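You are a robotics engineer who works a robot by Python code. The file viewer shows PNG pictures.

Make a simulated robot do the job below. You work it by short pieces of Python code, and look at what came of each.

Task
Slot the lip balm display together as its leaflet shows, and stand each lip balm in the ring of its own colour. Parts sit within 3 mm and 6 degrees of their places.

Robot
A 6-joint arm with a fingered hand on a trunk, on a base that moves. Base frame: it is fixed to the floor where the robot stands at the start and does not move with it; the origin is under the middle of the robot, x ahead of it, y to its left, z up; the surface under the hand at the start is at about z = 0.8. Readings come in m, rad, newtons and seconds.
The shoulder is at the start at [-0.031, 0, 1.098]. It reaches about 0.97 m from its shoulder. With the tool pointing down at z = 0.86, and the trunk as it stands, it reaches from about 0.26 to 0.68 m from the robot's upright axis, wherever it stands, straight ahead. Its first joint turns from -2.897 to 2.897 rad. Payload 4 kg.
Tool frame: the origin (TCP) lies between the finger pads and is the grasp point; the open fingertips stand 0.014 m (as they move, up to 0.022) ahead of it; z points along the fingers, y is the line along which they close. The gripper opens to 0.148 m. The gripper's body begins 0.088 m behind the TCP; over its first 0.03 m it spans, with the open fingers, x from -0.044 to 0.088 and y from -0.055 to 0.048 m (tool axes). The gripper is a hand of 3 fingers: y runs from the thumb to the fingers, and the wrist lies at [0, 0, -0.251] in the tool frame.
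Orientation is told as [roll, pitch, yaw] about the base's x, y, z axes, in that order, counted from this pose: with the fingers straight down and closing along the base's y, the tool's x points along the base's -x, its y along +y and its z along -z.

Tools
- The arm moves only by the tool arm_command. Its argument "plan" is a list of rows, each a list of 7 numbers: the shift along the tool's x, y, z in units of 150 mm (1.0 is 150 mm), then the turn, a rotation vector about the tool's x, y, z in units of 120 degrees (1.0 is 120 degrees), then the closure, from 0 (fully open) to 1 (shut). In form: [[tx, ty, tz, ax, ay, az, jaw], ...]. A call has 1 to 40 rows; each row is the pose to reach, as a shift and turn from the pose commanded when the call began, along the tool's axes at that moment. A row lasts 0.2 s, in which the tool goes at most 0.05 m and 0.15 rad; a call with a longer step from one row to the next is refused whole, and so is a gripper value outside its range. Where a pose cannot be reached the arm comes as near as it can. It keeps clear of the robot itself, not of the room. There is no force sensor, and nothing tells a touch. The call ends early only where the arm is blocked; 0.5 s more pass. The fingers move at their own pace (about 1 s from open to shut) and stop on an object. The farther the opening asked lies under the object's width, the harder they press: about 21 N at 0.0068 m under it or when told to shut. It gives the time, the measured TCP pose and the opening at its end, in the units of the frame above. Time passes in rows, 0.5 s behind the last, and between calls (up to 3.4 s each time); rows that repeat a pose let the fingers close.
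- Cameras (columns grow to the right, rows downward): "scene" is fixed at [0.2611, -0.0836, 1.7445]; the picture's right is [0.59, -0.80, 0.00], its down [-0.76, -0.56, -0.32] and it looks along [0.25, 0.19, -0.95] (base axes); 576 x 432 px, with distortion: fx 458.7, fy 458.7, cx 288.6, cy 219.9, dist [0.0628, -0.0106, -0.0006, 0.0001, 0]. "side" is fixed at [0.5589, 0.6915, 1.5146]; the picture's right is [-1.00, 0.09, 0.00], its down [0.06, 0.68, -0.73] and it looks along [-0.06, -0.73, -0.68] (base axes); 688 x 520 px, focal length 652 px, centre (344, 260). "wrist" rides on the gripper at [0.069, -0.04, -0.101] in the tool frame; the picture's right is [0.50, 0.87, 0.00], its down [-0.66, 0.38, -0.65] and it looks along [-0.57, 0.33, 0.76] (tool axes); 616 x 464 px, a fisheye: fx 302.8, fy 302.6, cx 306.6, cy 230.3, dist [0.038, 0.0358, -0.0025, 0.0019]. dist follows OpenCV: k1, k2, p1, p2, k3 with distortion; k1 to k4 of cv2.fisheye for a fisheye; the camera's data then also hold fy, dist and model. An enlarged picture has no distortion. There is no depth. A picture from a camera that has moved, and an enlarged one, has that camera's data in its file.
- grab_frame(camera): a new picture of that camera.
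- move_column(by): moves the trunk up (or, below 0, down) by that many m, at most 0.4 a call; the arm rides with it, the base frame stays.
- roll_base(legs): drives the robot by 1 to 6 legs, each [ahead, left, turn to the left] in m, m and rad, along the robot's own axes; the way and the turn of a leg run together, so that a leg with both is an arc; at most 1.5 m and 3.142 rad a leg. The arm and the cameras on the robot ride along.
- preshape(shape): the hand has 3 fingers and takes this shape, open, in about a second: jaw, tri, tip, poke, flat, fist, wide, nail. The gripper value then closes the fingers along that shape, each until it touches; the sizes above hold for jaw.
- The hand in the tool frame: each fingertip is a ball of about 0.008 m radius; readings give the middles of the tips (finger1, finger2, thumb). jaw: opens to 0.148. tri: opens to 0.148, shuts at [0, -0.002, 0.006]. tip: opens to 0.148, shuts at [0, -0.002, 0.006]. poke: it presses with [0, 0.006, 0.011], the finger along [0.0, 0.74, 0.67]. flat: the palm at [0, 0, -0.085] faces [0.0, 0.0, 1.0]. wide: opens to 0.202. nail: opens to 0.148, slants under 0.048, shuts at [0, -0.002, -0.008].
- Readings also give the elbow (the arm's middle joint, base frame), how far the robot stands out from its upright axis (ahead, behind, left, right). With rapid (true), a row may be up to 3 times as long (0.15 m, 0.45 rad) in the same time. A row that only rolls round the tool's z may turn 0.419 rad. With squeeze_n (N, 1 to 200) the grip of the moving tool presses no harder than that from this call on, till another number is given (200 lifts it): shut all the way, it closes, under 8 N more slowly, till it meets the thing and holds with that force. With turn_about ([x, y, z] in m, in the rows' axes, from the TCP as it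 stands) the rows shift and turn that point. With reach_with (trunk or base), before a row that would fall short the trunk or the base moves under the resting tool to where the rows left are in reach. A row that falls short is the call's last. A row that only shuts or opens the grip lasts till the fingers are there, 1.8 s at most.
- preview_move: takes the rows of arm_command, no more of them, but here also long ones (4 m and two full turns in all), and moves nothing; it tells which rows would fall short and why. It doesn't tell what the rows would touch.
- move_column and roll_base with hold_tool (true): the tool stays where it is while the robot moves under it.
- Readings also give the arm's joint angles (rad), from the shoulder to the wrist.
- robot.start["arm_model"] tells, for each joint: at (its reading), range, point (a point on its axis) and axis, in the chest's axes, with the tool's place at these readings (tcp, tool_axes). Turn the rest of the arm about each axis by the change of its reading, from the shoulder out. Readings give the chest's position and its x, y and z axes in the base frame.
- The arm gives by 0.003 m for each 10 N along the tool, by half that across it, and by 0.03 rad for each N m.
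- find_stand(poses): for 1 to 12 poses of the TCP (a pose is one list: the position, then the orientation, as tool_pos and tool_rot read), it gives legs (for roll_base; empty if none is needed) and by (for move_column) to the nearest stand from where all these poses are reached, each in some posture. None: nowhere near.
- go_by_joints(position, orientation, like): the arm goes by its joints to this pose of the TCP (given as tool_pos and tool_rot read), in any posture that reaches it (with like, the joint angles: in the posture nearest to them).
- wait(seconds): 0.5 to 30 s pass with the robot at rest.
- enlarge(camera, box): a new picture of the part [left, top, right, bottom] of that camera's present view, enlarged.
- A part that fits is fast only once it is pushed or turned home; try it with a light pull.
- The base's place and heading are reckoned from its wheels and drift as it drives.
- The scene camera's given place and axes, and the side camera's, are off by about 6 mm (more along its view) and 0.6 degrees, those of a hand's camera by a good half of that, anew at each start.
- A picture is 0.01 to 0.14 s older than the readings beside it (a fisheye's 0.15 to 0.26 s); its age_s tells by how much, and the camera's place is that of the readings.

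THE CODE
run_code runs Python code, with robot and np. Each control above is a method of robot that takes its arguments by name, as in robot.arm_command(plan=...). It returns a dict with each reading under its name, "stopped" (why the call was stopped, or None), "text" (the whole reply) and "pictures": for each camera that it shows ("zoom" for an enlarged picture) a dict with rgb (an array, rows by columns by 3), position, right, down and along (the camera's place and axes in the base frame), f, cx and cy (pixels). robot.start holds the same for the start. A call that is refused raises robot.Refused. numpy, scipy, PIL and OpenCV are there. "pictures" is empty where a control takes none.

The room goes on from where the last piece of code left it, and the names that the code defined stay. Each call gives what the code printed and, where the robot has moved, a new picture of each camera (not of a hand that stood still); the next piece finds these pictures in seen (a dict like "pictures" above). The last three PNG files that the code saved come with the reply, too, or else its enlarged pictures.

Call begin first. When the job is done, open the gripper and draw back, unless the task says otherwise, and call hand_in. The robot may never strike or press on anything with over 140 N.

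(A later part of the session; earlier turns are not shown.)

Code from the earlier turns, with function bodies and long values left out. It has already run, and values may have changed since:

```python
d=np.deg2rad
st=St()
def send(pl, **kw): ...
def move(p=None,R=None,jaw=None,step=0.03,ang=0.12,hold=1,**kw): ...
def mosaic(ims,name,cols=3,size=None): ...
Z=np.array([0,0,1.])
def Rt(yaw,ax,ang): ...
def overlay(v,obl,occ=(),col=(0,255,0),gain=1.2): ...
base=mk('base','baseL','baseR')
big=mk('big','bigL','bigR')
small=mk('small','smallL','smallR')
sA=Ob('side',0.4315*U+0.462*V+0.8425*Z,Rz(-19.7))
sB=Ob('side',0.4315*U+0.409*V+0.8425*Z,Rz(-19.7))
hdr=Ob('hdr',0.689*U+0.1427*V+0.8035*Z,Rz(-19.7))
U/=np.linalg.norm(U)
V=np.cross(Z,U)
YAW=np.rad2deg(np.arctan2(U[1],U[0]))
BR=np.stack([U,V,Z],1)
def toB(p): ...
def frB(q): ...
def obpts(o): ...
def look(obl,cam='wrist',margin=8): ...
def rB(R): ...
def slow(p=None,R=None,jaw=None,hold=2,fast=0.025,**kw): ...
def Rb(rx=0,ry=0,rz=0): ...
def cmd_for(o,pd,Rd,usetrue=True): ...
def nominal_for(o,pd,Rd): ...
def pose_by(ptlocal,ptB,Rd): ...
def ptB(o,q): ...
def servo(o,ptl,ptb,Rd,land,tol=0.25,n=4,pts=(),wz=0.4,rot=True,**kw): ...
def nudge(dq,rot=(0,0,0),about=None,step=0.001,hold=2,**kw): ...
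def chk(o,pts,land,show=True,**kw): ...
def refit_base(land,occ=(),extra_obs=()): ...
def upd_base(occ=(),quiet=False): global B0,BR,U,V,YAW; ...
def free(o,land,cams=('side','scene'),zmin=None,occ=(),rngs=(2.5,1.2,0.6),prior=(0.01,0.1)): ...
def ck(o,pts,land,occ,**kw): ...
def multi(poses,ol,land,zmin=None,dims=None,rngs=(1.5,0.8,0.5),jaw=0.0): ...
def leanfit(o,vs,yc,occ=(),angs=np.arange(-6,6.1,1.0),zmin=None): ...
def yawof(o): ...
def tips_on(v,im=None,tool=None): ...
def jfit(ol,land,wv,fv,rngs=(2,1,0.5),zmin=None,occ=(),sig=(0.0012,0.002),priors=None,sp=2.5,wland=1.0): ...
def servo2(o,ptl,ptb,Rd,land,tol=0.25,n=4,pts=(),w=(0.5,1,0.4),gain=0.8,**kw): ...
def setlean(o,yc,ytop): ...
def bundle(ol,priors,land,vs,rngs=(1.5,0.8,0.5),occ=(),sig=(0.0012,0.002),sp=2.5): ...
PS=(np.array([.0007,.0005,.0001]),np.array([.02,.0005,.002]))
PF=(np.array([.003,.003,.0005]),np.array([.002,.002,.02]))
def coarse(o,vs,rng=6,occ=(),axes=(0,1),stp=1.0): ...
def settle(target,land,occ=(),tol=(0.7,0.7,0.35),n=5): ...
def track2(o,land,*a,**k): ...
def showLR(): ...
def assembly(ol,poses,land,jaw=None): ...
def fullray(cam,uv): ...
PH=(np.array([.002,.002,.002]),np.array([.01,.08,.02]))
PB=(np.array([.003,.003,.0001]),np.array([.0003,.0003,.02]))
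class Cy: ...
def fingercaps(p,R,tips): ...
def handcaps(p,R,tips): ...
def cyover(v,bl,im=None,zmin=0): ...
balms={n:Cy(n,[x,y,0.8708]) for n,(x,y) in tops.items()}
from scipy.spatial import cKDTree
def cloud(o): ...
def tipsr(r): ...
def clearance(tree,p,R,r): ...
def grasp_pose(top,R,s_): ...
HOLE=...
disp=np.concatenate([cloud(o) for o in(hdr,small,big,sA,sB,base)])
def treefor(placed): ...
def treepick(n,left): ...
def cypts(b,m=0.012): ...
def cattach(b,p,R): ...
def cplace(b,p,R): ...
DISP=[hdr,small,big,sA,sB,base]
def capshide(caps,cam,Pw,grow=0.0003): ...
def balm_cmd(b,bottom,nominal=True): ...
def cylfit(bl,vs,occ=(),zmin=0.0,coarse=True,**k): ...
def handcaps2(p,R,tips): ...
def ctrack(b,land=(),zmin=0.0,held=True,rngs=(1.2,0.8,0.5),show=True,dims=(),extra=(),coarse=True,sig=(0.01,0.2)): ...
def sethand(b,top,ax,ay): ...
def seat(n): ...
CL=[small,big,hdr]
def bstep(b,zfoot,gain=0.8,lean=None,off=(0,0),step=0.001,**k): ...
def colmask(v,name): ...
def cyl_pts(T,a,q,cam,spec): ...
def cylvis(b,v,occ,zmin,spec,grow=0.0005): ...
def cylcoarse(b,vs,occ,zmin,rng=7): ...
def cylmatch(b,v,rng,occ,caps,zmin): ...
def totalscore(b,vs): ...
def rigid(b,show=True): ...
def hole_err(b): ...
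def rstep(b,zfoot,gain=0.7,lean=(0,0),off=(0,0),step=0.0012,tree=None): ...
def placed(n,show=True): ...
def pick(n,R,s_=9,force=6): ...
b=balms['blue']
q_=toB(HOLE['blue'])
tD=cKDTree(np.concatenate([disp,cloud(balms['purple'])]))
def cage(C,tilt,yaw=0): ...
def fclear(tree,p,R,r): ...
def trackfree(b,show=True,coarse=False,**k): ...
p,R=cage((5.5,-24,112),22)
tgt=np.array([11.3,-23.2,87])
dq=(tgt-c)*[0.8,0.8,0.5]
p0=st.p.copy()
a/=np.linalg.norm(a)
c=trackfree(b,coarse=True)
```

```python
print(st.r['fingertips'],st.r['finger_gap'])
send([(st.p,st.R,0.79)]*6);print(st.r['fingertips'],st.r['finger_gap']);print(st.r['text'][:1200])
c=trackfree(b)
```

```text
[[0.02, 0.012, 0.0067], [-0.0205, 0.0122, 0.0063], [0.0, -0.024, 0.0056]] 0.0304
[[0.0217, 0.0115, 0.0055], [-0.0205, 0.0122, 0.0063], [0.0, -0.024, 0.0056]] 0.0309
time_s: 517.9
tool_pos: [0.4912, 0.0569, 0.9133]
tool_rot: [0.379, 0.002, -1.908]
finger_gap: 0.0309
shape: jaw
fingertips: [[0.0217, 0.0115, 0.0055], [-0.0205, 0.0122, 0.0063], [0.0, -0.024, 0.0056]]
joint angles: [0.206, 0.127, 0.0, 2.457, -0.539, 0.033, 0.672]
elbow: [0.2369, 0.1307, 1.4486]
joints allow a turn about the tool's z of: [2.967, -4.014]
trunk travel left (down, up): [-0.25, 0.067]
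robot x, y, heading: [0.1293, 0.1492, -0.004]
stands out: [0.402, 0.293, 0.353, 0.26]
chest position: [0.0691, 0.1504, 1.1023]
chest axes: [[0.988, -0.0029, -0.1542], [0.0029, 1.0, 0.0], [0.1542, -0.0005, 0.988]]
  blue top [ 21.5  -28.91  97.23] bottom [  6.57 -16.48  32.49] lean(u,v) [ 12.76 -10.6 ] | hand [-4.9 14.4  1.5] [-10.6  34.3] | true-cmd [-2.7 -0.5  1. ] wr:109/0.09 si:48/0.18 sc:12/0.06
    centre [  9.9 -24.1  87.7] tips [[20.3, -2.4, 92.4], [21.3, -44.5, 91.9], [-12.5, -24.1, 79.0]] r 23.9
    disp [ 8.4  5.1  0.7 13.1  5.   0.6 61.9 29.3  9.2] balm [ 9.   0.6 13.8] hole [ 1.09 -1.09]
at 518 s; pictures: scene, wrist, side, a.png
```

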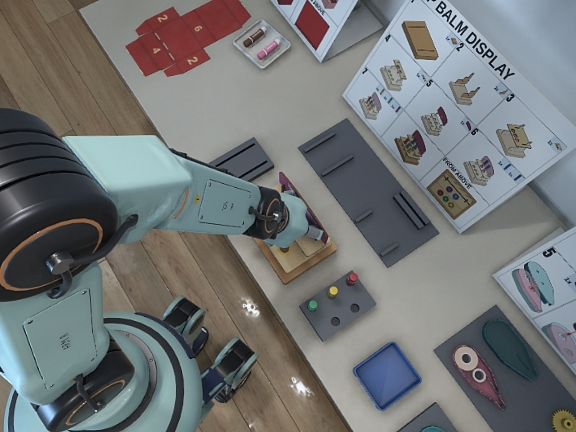

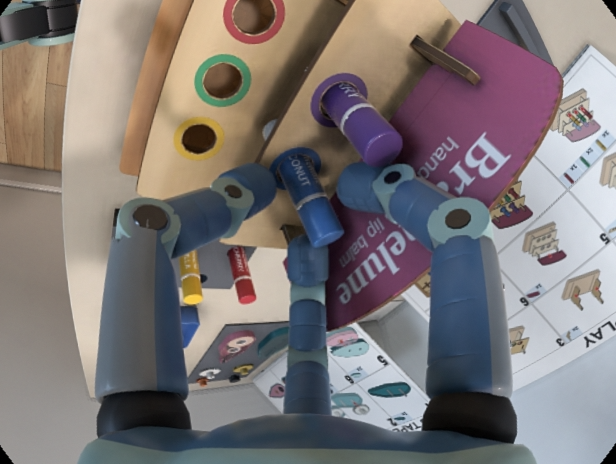

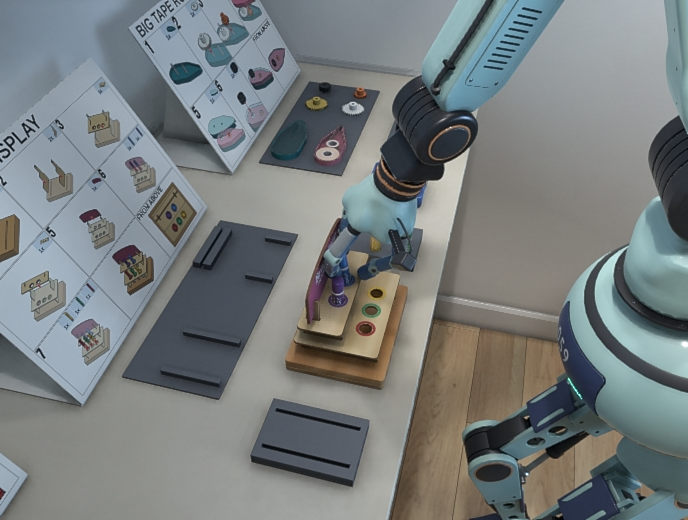

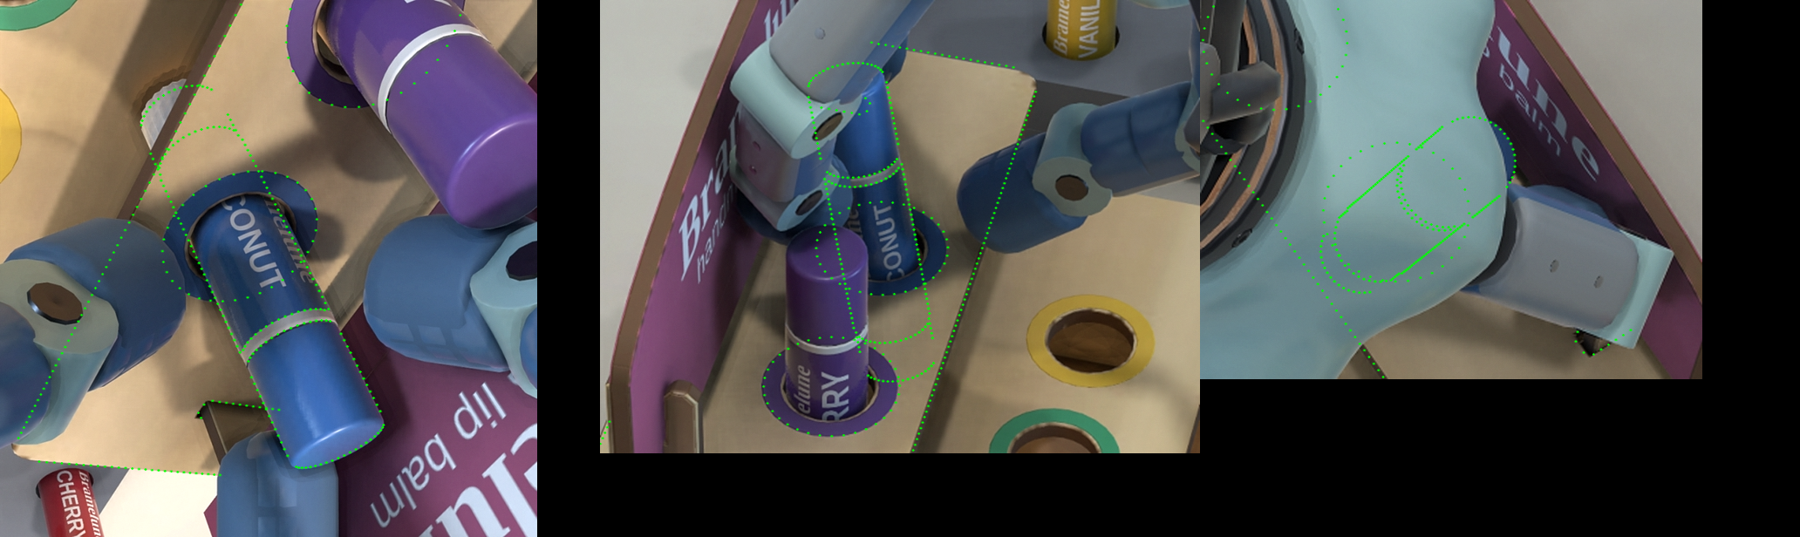

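```python
def cagestep(tgt,jaw,lean0,c,gain=0.8,show=True):
    dq=(np.array(tgt)-c)*gain;p0=st.p.copy();j0=st.jaw
    send([(p0+BR@dq*1e-3*k,st.R,jaw) for k in (0,0,0.33,0.67,1,1,1)]);print(st.r['fingertips'],st.r['finger_gap'])
    a=np.array([np.tan(d(lean0[0])),np.tan(d(lean0[1])),1]);a/=np.linalg.norm(a);b.a=BR@a;b.p=frB(q_+a*38)
    return trackfree(b,coarse=True,show=show)
c=cagestep((10.3,-22.8,87),0.82,(12,-6),c)
```

```text
[[0.0179, 0.0103, 0.0064], [-0.0181, 0.0117, 0.0062], [-0.0006, -0.0219, 0.0062]] 0.026
  blue top [ 21.52 -26.47  97.73] bottom [  6.48 -17.7   32.41] lean(u,v) [12.86 -7.46] | hand [-3.4 14.3 -0.2] [-7.4 34.6] | true-cmd [-2.3 -0.5  0.5] wr:109/0.10 si:44/0.14 sc:7/0.09
    centre [ 10.6 -23.1  86.6] tips [[20.2, -5.2, 90.1], [21.5, -41.2, 90.8], [-9.7, -23.7, 78.3]] r 21.6
    disp [ 7.3  5.1  1.  11.3  5.1  1.  59.8 27.6  8. ] balm [ 5.8  0.5 11. ] hole [ 1.01 -0.8 ]
at 520 s; pictures: scene, wrist, side, a.png
```

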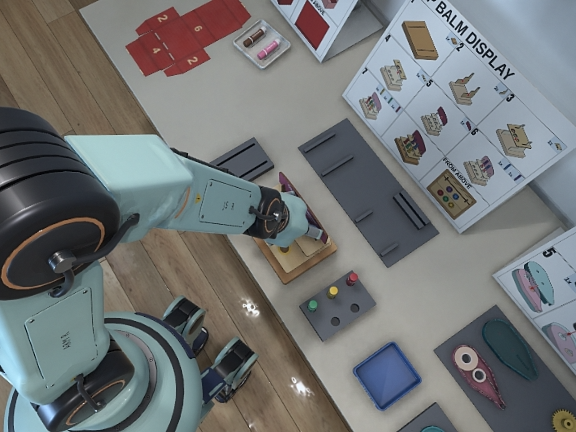

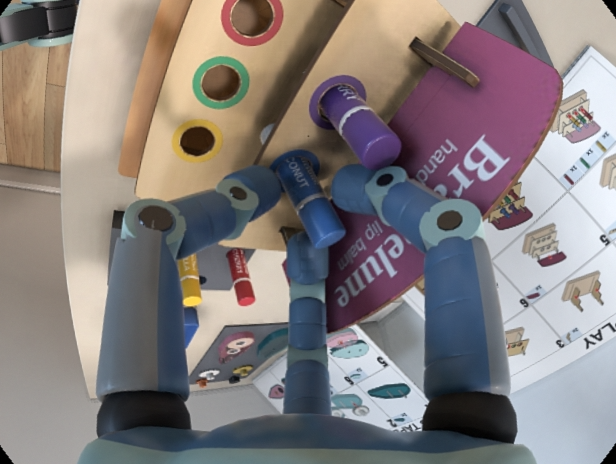

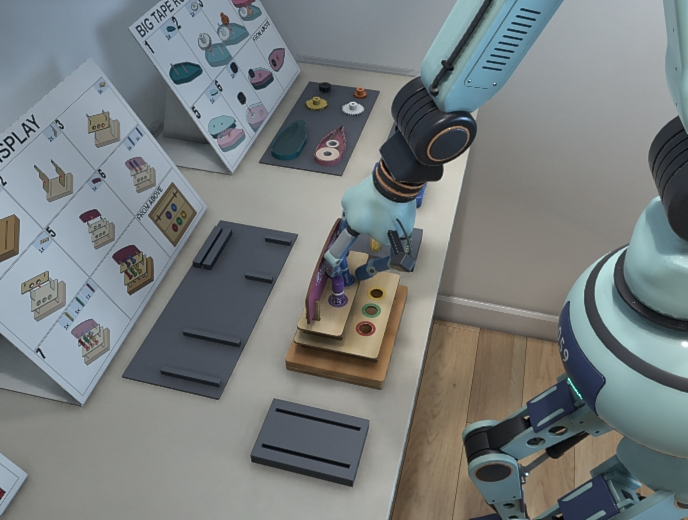

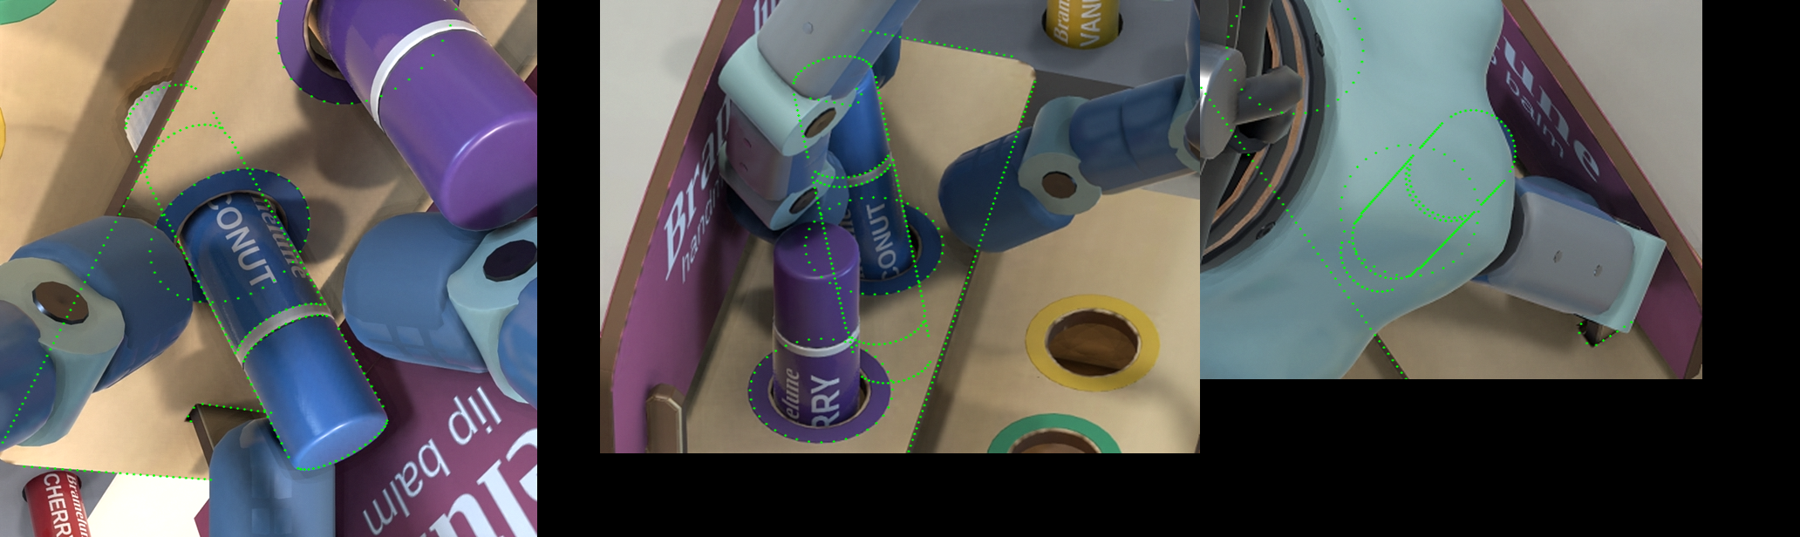

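```python
nudge([0.3,-0.5,-3.8],step=0.001);c=trackfree(b,show=False)
c=cagestep((12.2,-22.5,82.8),0.85,(12.5,-4),c)
```

```text
blue top [ 21.56 -26.16  98.39] bottom [  4.82 -15.75  33.73] lean(u,v) [14.34 -8.86] | hand [-4.4 15.1 -5.3] [-8.8 35.3] | true-cmd [-1.5  1.3  0.1] wr:111/0.06 si:40/0.24
    centre [ 11.6 -21.8  82.4] tips [[21.2, -3.8, 85.8], [22.7, -39.8, 86.4], [-8.7, -22.5, 74.2]] r 21.6
    disp [ 4.8  1.3 -0.4  6.8  3.6 -0.3 56.4 23.7  3.9] balm [6.2 0.5 8.2] hole [-0.24  0.65]
[[0.0172, 0.0092, 0.0058], [-0.0154, 0.0095, 0.0051], [0.0003, -0.0192, 0.0063]] 0.0227
  blue top [ 19.96 -24.66  98.61] bottom [ 10.3  -20.09  31.86] lean(u,v) [ 8.22 -3.88] | hand [-1.8 13.8 -6. ] [-3.7 29.6] | true-cmd [-2.   0.8 -0.3] wr:108/0.06 si:42/0.11
    centre [ 11.5 -22.9  82.4] tips [[20.0, -5.7, 86.0], [20.1, -38.3, 86.6], [-6.2, -22.6, 75.1]] r 18.1
    disp [ 5.1  2.7  1.6  7.   5.   1.5 54.9 22.9  4.5] balm [ 1.5 -0.5  7. ] hole [ 2.65 -1.49]
at 523 s; pictures: scene, wrist, side, a.png
```

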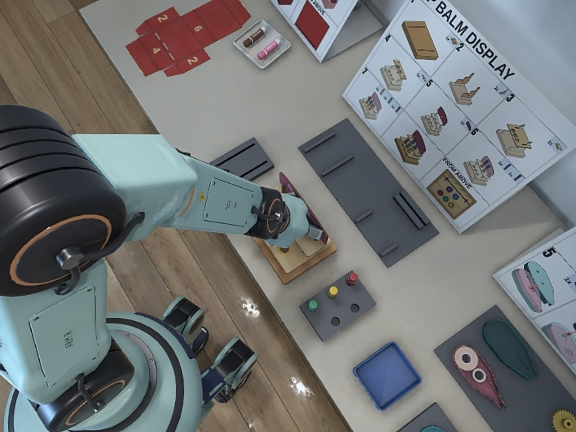

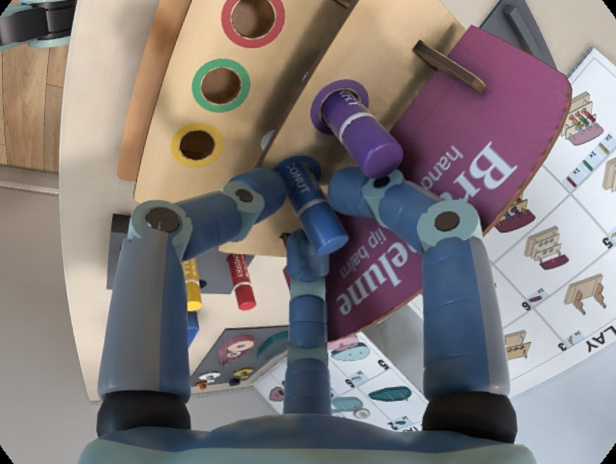

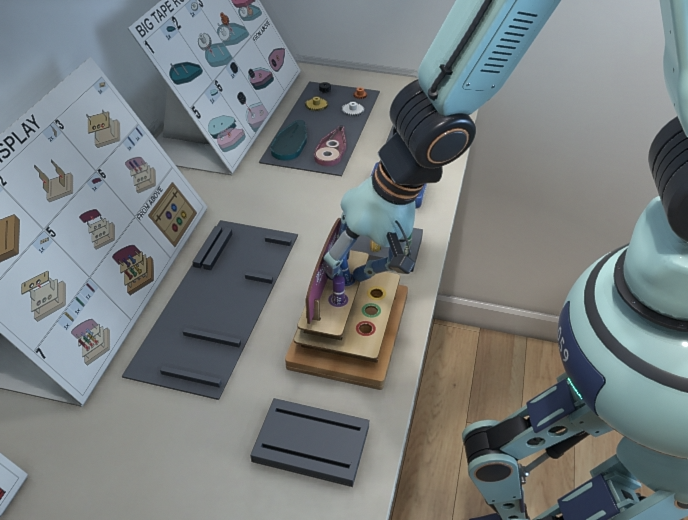

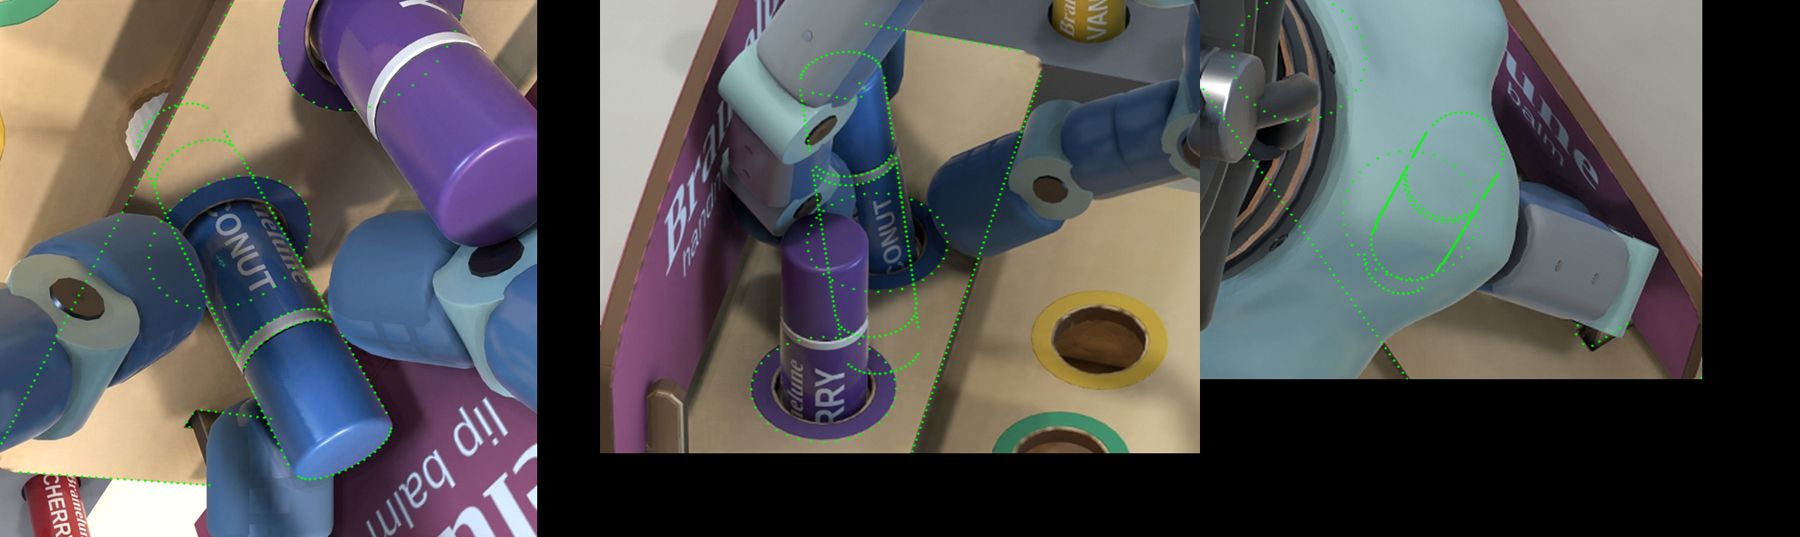

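```python
c=cagestep((12.2,-21.8,82.6),0.88,(8,-2),c)
```

```text
[[0.0153, 0.0081, 0.0058], [-0.0148, 0.008, 0.0057], [-0.0001, -0.0159, 0.0062]] 0.0173
  blue top [ 17.04 -23.39  99.17] bottom [ 11.44 -19.89  31.89] lean(u,v) [ 4.75 -2.97] | hand [-0.9 10.8 -6.6] [-2.8 27.1] | true-cmd [-2.3  0.3  0.5] wr:85/0.05 si:25/0.24
    centre [ 11.9 -22.5  83.4] tips [[19.2, -7.1, 86.7], [19.3, -37.2, 86.7], [-2.7, -22.7, 77.1]] r 16.8
    disp [ 6.2  3.5  2.   7.7  5.3  1.7 54.4 22.9  5.5] balm [ 0.2 -0.5  4.1] hole [ 2.13 -0.84]
at 525 s; pictures: scene, wrist, side, a.png
```

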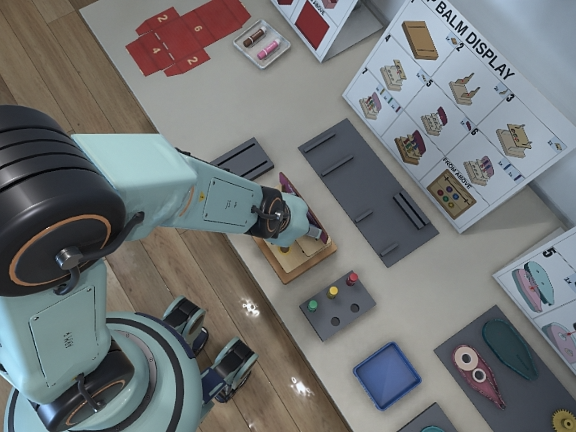

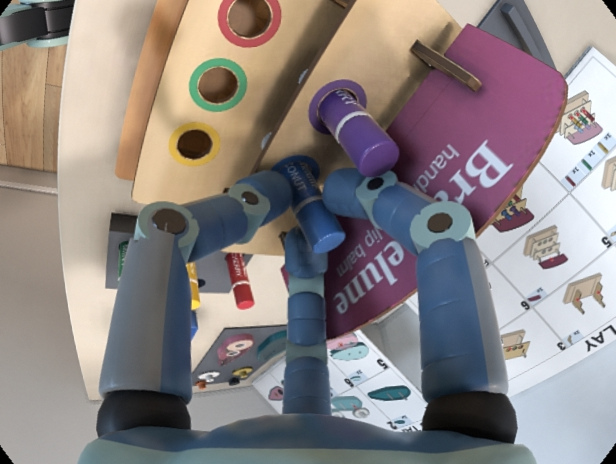

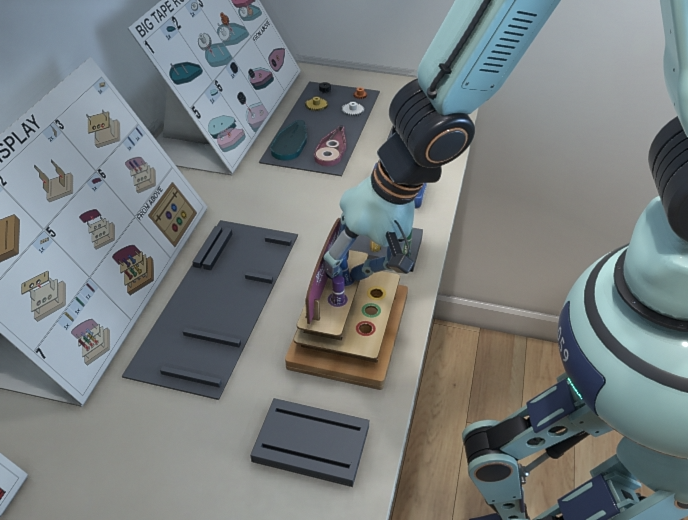

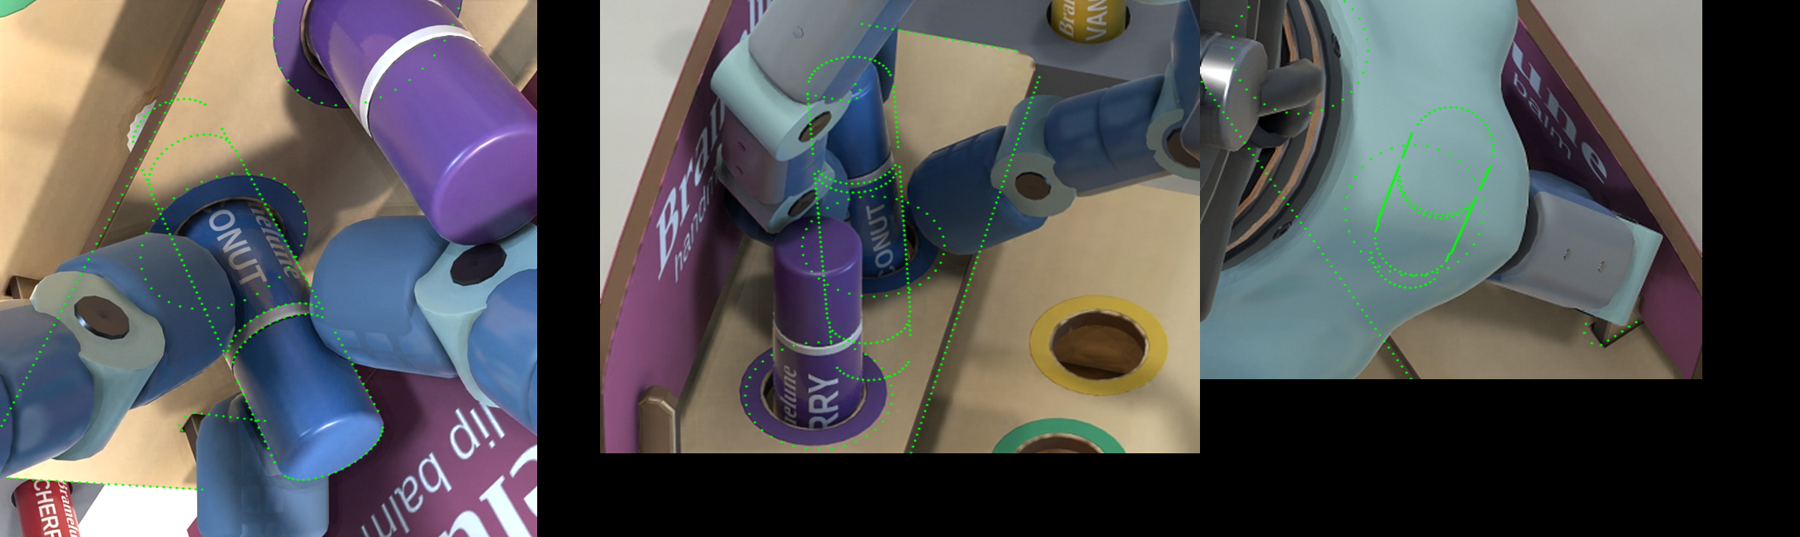

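```python
nudge([-3.5,1.5,0],step=0.001);print(st.r['fingertips'],st.r['finger_gap'])
a=np.array([0.04,0,1]);a/=np.linalg.norm(a);b.a=BR@a;b.p=frB(q_+a*38)
c=trackfree(b,coarse=True)
```

```text
[[0.0153, 0.0093, 0.0057], [-0.0146, 0.0092, 0.0066], [0.0, -0.0174, 0.006]] 0.0177
  blue top [ 14.63 -22.69  98.48] bottom [ 12.57 -20.88  30.94] lean(u,v) [ 1.74 -1.53] | hand [-0.9 11.2 -5.7] [-1.3 24.2] | true-cmd [-2.  -0.5  0.5] wr:93/0.08 si:42/0.14
    centre [  8.7 -21.8  83.4] tips [[17.1, -6.5, 87.3], [17.6, -36.3, 86.3], [-7.3, -21.9, 76.7]] r 17.3
    disp [ 9.2  2.2  0.8 10.5  8.4  4.7 56.8 24.5  5.7] balm [ 0.6 -0.7  6.5] hole [ 1.87 -1.18]
at 527 s; pictures: scene, wrist, side, a.png
```

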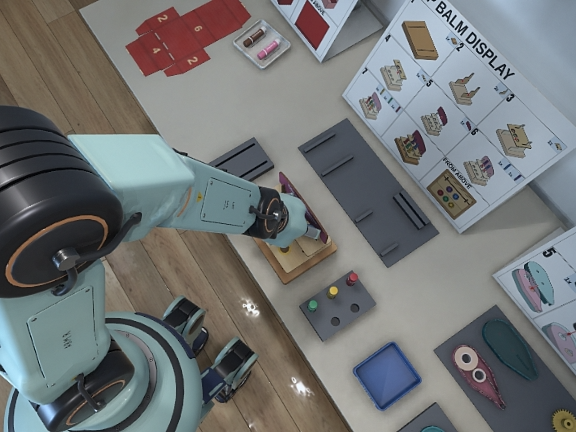

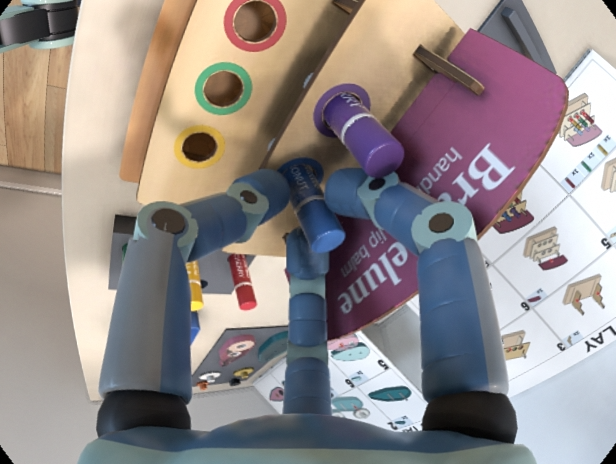

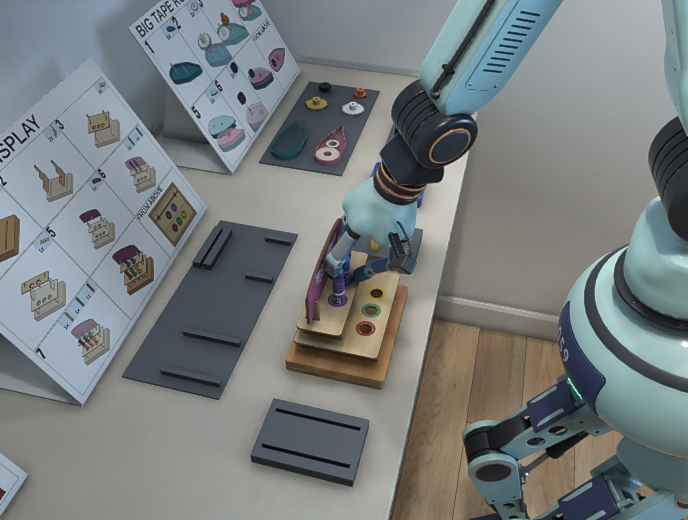

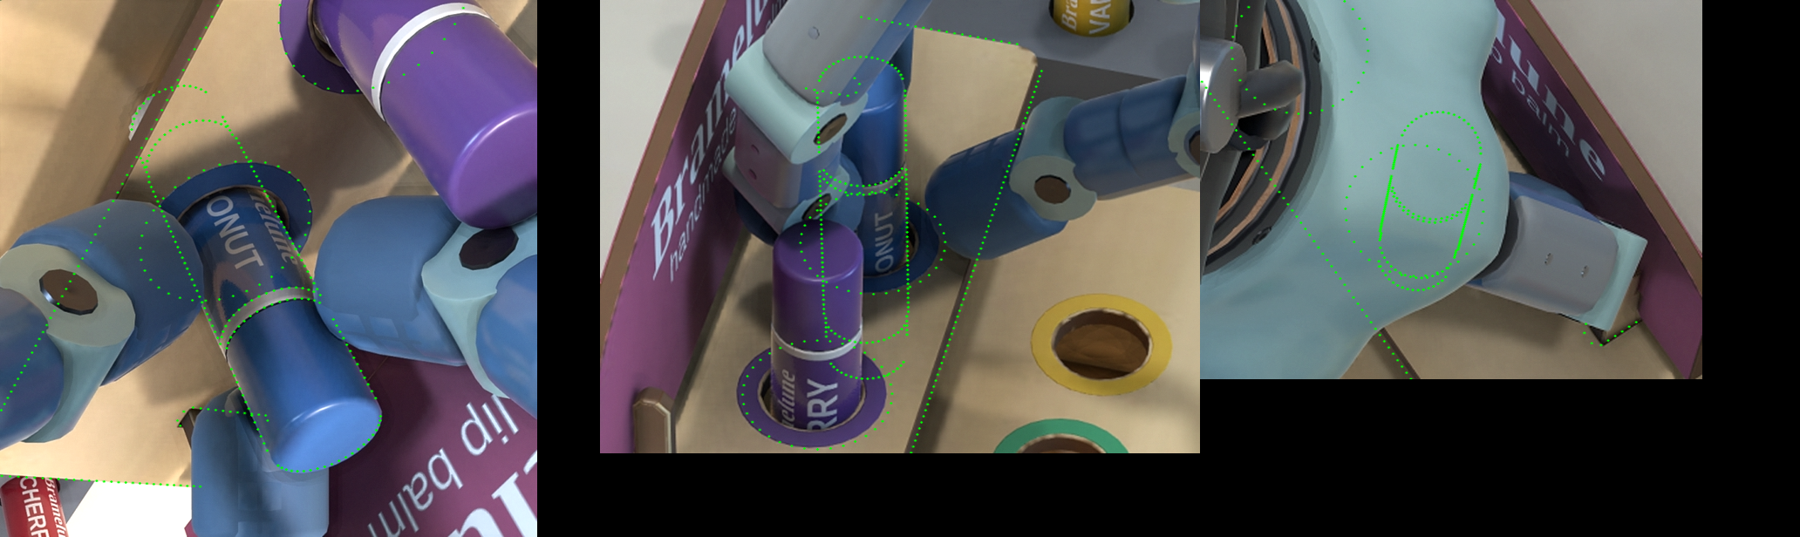

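```python
print(PH,PF,PS,PB)
for o in DISP: print(o, np.round(toB(o.p),2))
```

```text
(array([0.002, 0.002, 0.002]), array([0.01, 0.08, 0.02])) (array([0.003 , 0.003 , 0.0005]), array([0.002, 0.002, 0.02 ])) (array([0.0007, 0.0005, 0.0001]), array([0.02  , 0.0005, 0.002 ])) (array([0.003 , 0.003 , 0.0001]), array([0.0003, 0.0003, 0.02  ]))
hdr p=[524.53  70.6  889.67] rpy=[ -0.07  -0.1  -19.46] [34.85 -0.52 70.9 ]
small p=[524.11  70.87 879.48] rpy=[ -0.1    0.27 -19.39] [34.37 -0.42 60.71]
big p=[512.29  75.   849.37] rpy=[ -0.05   0.2  -19.47] [21.84 -0.46 30.6 ]
side p=[511.48 138.98 845.16] rpy=[  0.12  -0.01 -19.53] [-0.25 59.59 26.39]
side p=[471.16  24.97 845.44] rpy=[ -1.13  -0.01 -19.56] [ -0.24 -61.34  26.67]
base p=[491.89  82.75 819.06] rpy=[  0.    -0.01 -19.47] [0.03 0.05 0.29]
at 527 s; pictures: none, as the robot has not moved
```

```python
old={id(o):(o.p.copy(),o.R.copy()) for o in DISP}
ol=[hdr,small,big,sA,sB,base]
av=look([small,big,hdr,base])+look(ol,'side')+look(ol,'scene')
bundle(ol,[PH,(np.array([.003,.003,.002]),np.array([.02,.03,.02])),PF,(np.array([.002,.001,.0005]),np.array([.02,.02,.002])),(np.array([.002,.001,.0005]),np.array([.02,.02,.002])),PB],[],av,rngs=(2.5,1.5,0.8,0.5))
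for o in ol: print(o.kind,np.round((o.p-old[id(o)][0])@BR*1e3,2))
vs_=[v for v in av if v['cam']=='side']
mosaic([overlay(v,ol,[]) for v in look([np.concatenate([obpts(o) for o in ol])],'side')+look([np.concatenate([obpts(o) for o in ol])],'scene')],'a.png',size=1800)
```

```text
wr0:180/0.10 si0:635/0.06 sc0:808/0.06 wr1:428/0.04 si1:603/0.04 sc1:241/0.07 wr2:321/0.04 si2:820/0.06 sc2:280/0.07 wr3:173/0.11 si3:276/0.16 sc3:135/0.04 sc4:28/0.32 wr5:125/0.02 si5:638/0.08 sc5:392/0.08
   hdr [35.2  -0.28 70.78] [ 0.01 -0.06  0.17] 
   small [35.72 -0.54 60.46] [-0.05  0.41  0.25] 
   big [22.37 -0.5  30.48] [-0.14  0.18  0.12] 
   side [ 0.16 59.33 26.33] [-0.11  0.09 -0.03] ('top', array([35.27, 59.44, 96.27]))
   side [  0.19 -61.14  26.67] [-1.82 -0.91 -0.08] ('top', array([ 34.08, -58.95,  97.18]))
   base [ 0.03 -0.01  0.32] [ 0.01 -0.01 -0.01] 
hdr [ 0.35  0.25 -0.12]
small [ 1.36 -0.12 -0.25]
big [ 0.53 -0.04 -0.13]
side [ 0.41 -0.27 -0.06]
side [ 0.43  0.2  -0.  ]
base [-0.   -0.06  0.03]
at 527 s; pictures: a.png
```

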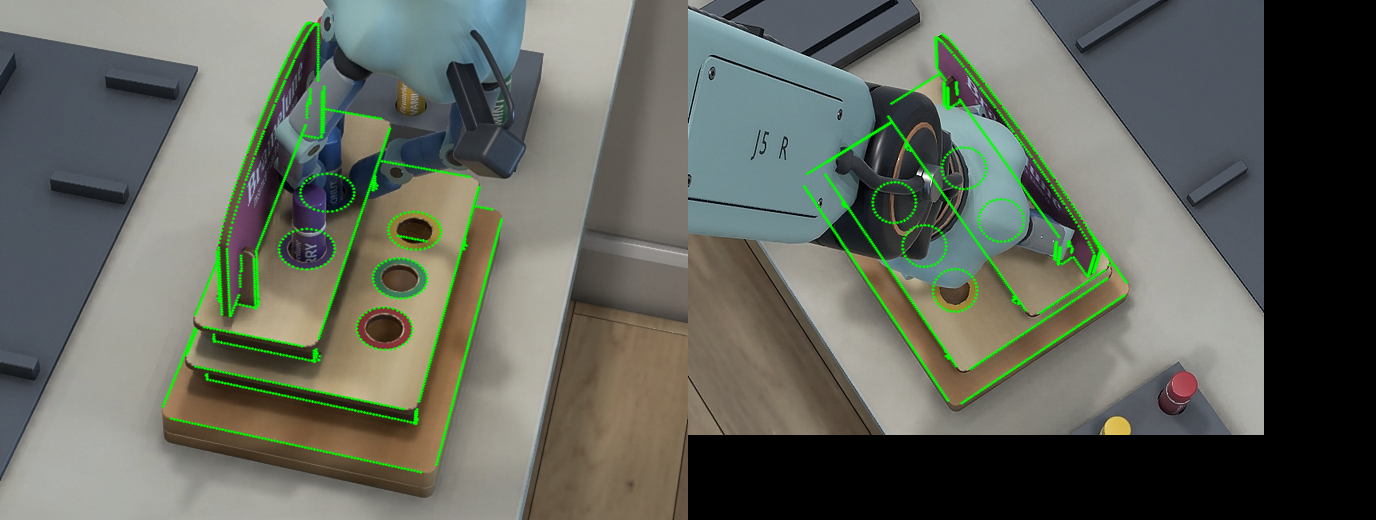

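```python
def upd_holes(old):
    global disp,tD
    for n in HOLE:
        o=small if n in ('purple','blue') else big;p0,R0=old[id(o)]
        HOLE[n]=o.p+o.R@R0.T@(HOLE[n]-p0)
    disp=np.concatenate([cloud(o) for o in DISP])
upd_holes(old);print({n:np.round(toB(HOLE[n]),1) for n in HOLE});q_=toB(HOLE['blue'])
tD=cKDTree(np.concatenate([disp,cloud(balms['purple'])]))
p0=st.p.copy();send([(p0+U*0.0015*k,st.R,0.84) for k in (0,0.5,1,1,1,1,1)]);print(st.r['fingertips'],st.r['finger_gap'])
b.a=Z.copy();b.p=frB(q_+[0,0,37.8]);c=trackfree(b,coarse=True)
```

```text
{'purple': array([12.8, 19.4, 60.6]), 'blue': array([ 13. , -20.6,  60.6]), 'red': array([-29.9,  33.4,  30.6]), 'green': array([-29.8,  -0.6,  30.6]), 'yellow': array([-29.8, -34.6,  30.7])}
[[0.0174, 0.0094, 0.0059], [-0.0166, 0.0097, 0.0059], [-0.0002, -0.0192, 0.0065]] 0.0214
  blue top [ 13.23 -20.48  98.79] bottom [ 11.9  -19.29  31.21] lean(u,v) [ 1.13 -1.01] | hand [ 0.8  7.7 -7.6] [-0.8 22.6] | true-cmd [-1.   0.   0.5] wr:103/0.03 si:57/0.04
    centre [ 11.1 -21.3  83.3] tips [[19.7, -3.8, 86.9], [20.1, -37.8, 86.9], [-6.6, -21.5, 75.8]] r 19.2
    disp [ 5.9  1.9  0.1  8.3  5.6  1.9 57.5 25.1  5.7] balm [2.1 3.8 5. ] hole [-0.53  0.86]
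at 528 s; pictures: scene, wrist, side, a.png
```

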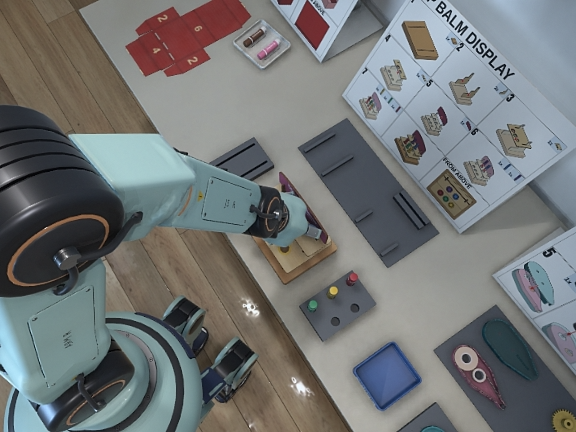

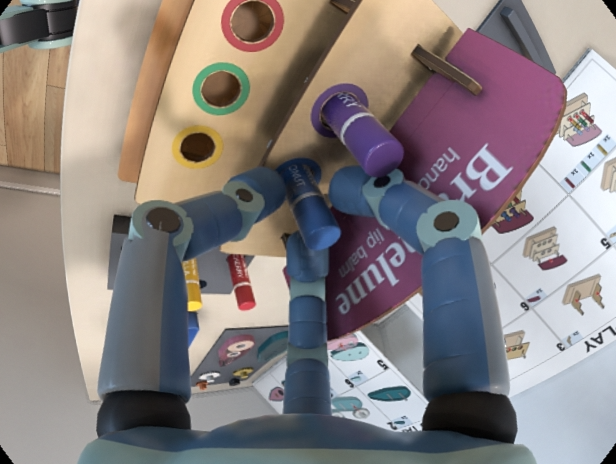

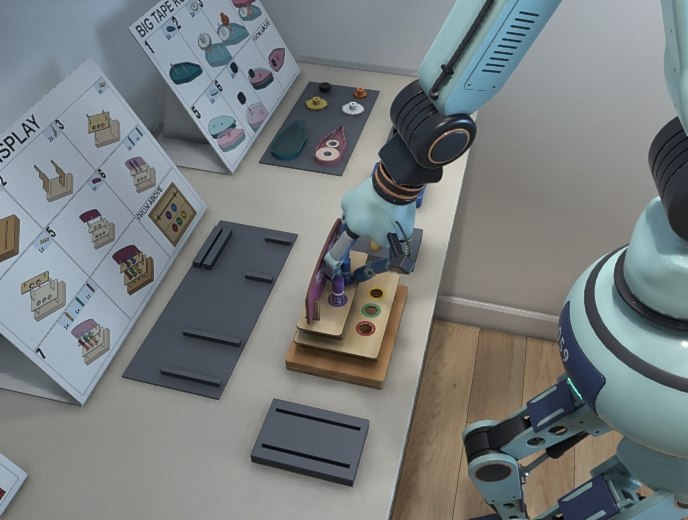

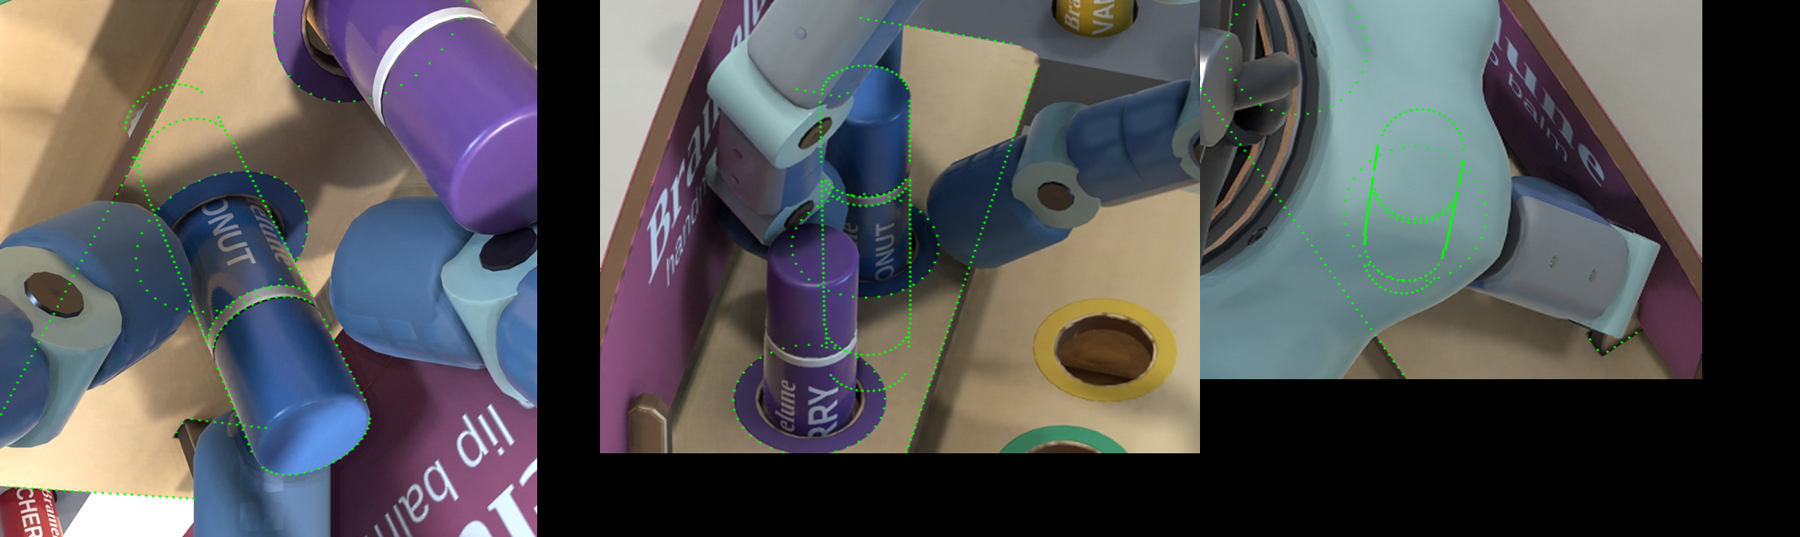

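```python
move(st.p+Z*0.008+BR@np.array([0.3,0.3,0])*1e-3,step=0.001,hold=0);c=trackfree(b,show=False)
dq=(np.array([11.8,-20.6])-c[:2])*0.7
move(st.p+Z*0.016+BR@np.r_[dq,0]*1e-3,step=0.0016,hold=0)
move(st.p+Z*0.025-U*0.008,step=0.005,hold=0);slow(st.p+Z*0.02-U*0.012,Rt(YAW-90,V,-15),jaw=0.74,hold=3)
placed('purple',show=False);v1=ctrack.vs;placed('blue',show=False);v2=ctrack.vs
mosaic([cyover(v,[balms['purple']]) for v in v1]+[cyover(v,[b]) for v in v2],'a.png',cols=3,size=1800)
```

```text
blue top [ 13.22 -20.45  98.8 ] bottom [ 12.03 -19.3   31.22] lean(u,v) [ 1.   -0.98] | hand [ 0.8  6.1 -2.6] [-1.  22.5] | true-cmd [-1.7 -0.2 -2.3] wr:100/0.03 si:61/0.04
    centre [ 10.7 -21.3  88.5] tips [[19.4, -3.8, 92.1], [19.7, -37.8, 92.2], [-7.0, -21.5, 81.0]] r 19.2
    disp [ 8.1  6.   1.5 11.9  6.   2.3 61.5 29.7 10.8] balm [1.9 3.6 5.4] hole [-0.46  0.87]
  purple top [13.4  19.56 98.99] bottom [13.15 19.37 31.39] lean(u,v) [0.21 0.17] | hand [40.4  7.4 62.6] [ 0.2 14.7] | true-cmd [-0.3 -0.3  0.3] wr:109/0.10 si:109/0.10
    at hole [0.46 0.09]
  blue top [ 13.06 -20.23  98.98] bottom [ 12.14 -19.99  31.39] lean(u,v) [ 0.79 -0.21] | hand [ 0.6  7.  62.5] [-0.2 15.3] | true-cmd [-0.3 -0.3  0.3] wr:109/0.09 si:103/0.06 sc:17/0.22
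    at hole [-0.46  0.55]
at 536 s; pictures: scene, wrist, side, a.png
```

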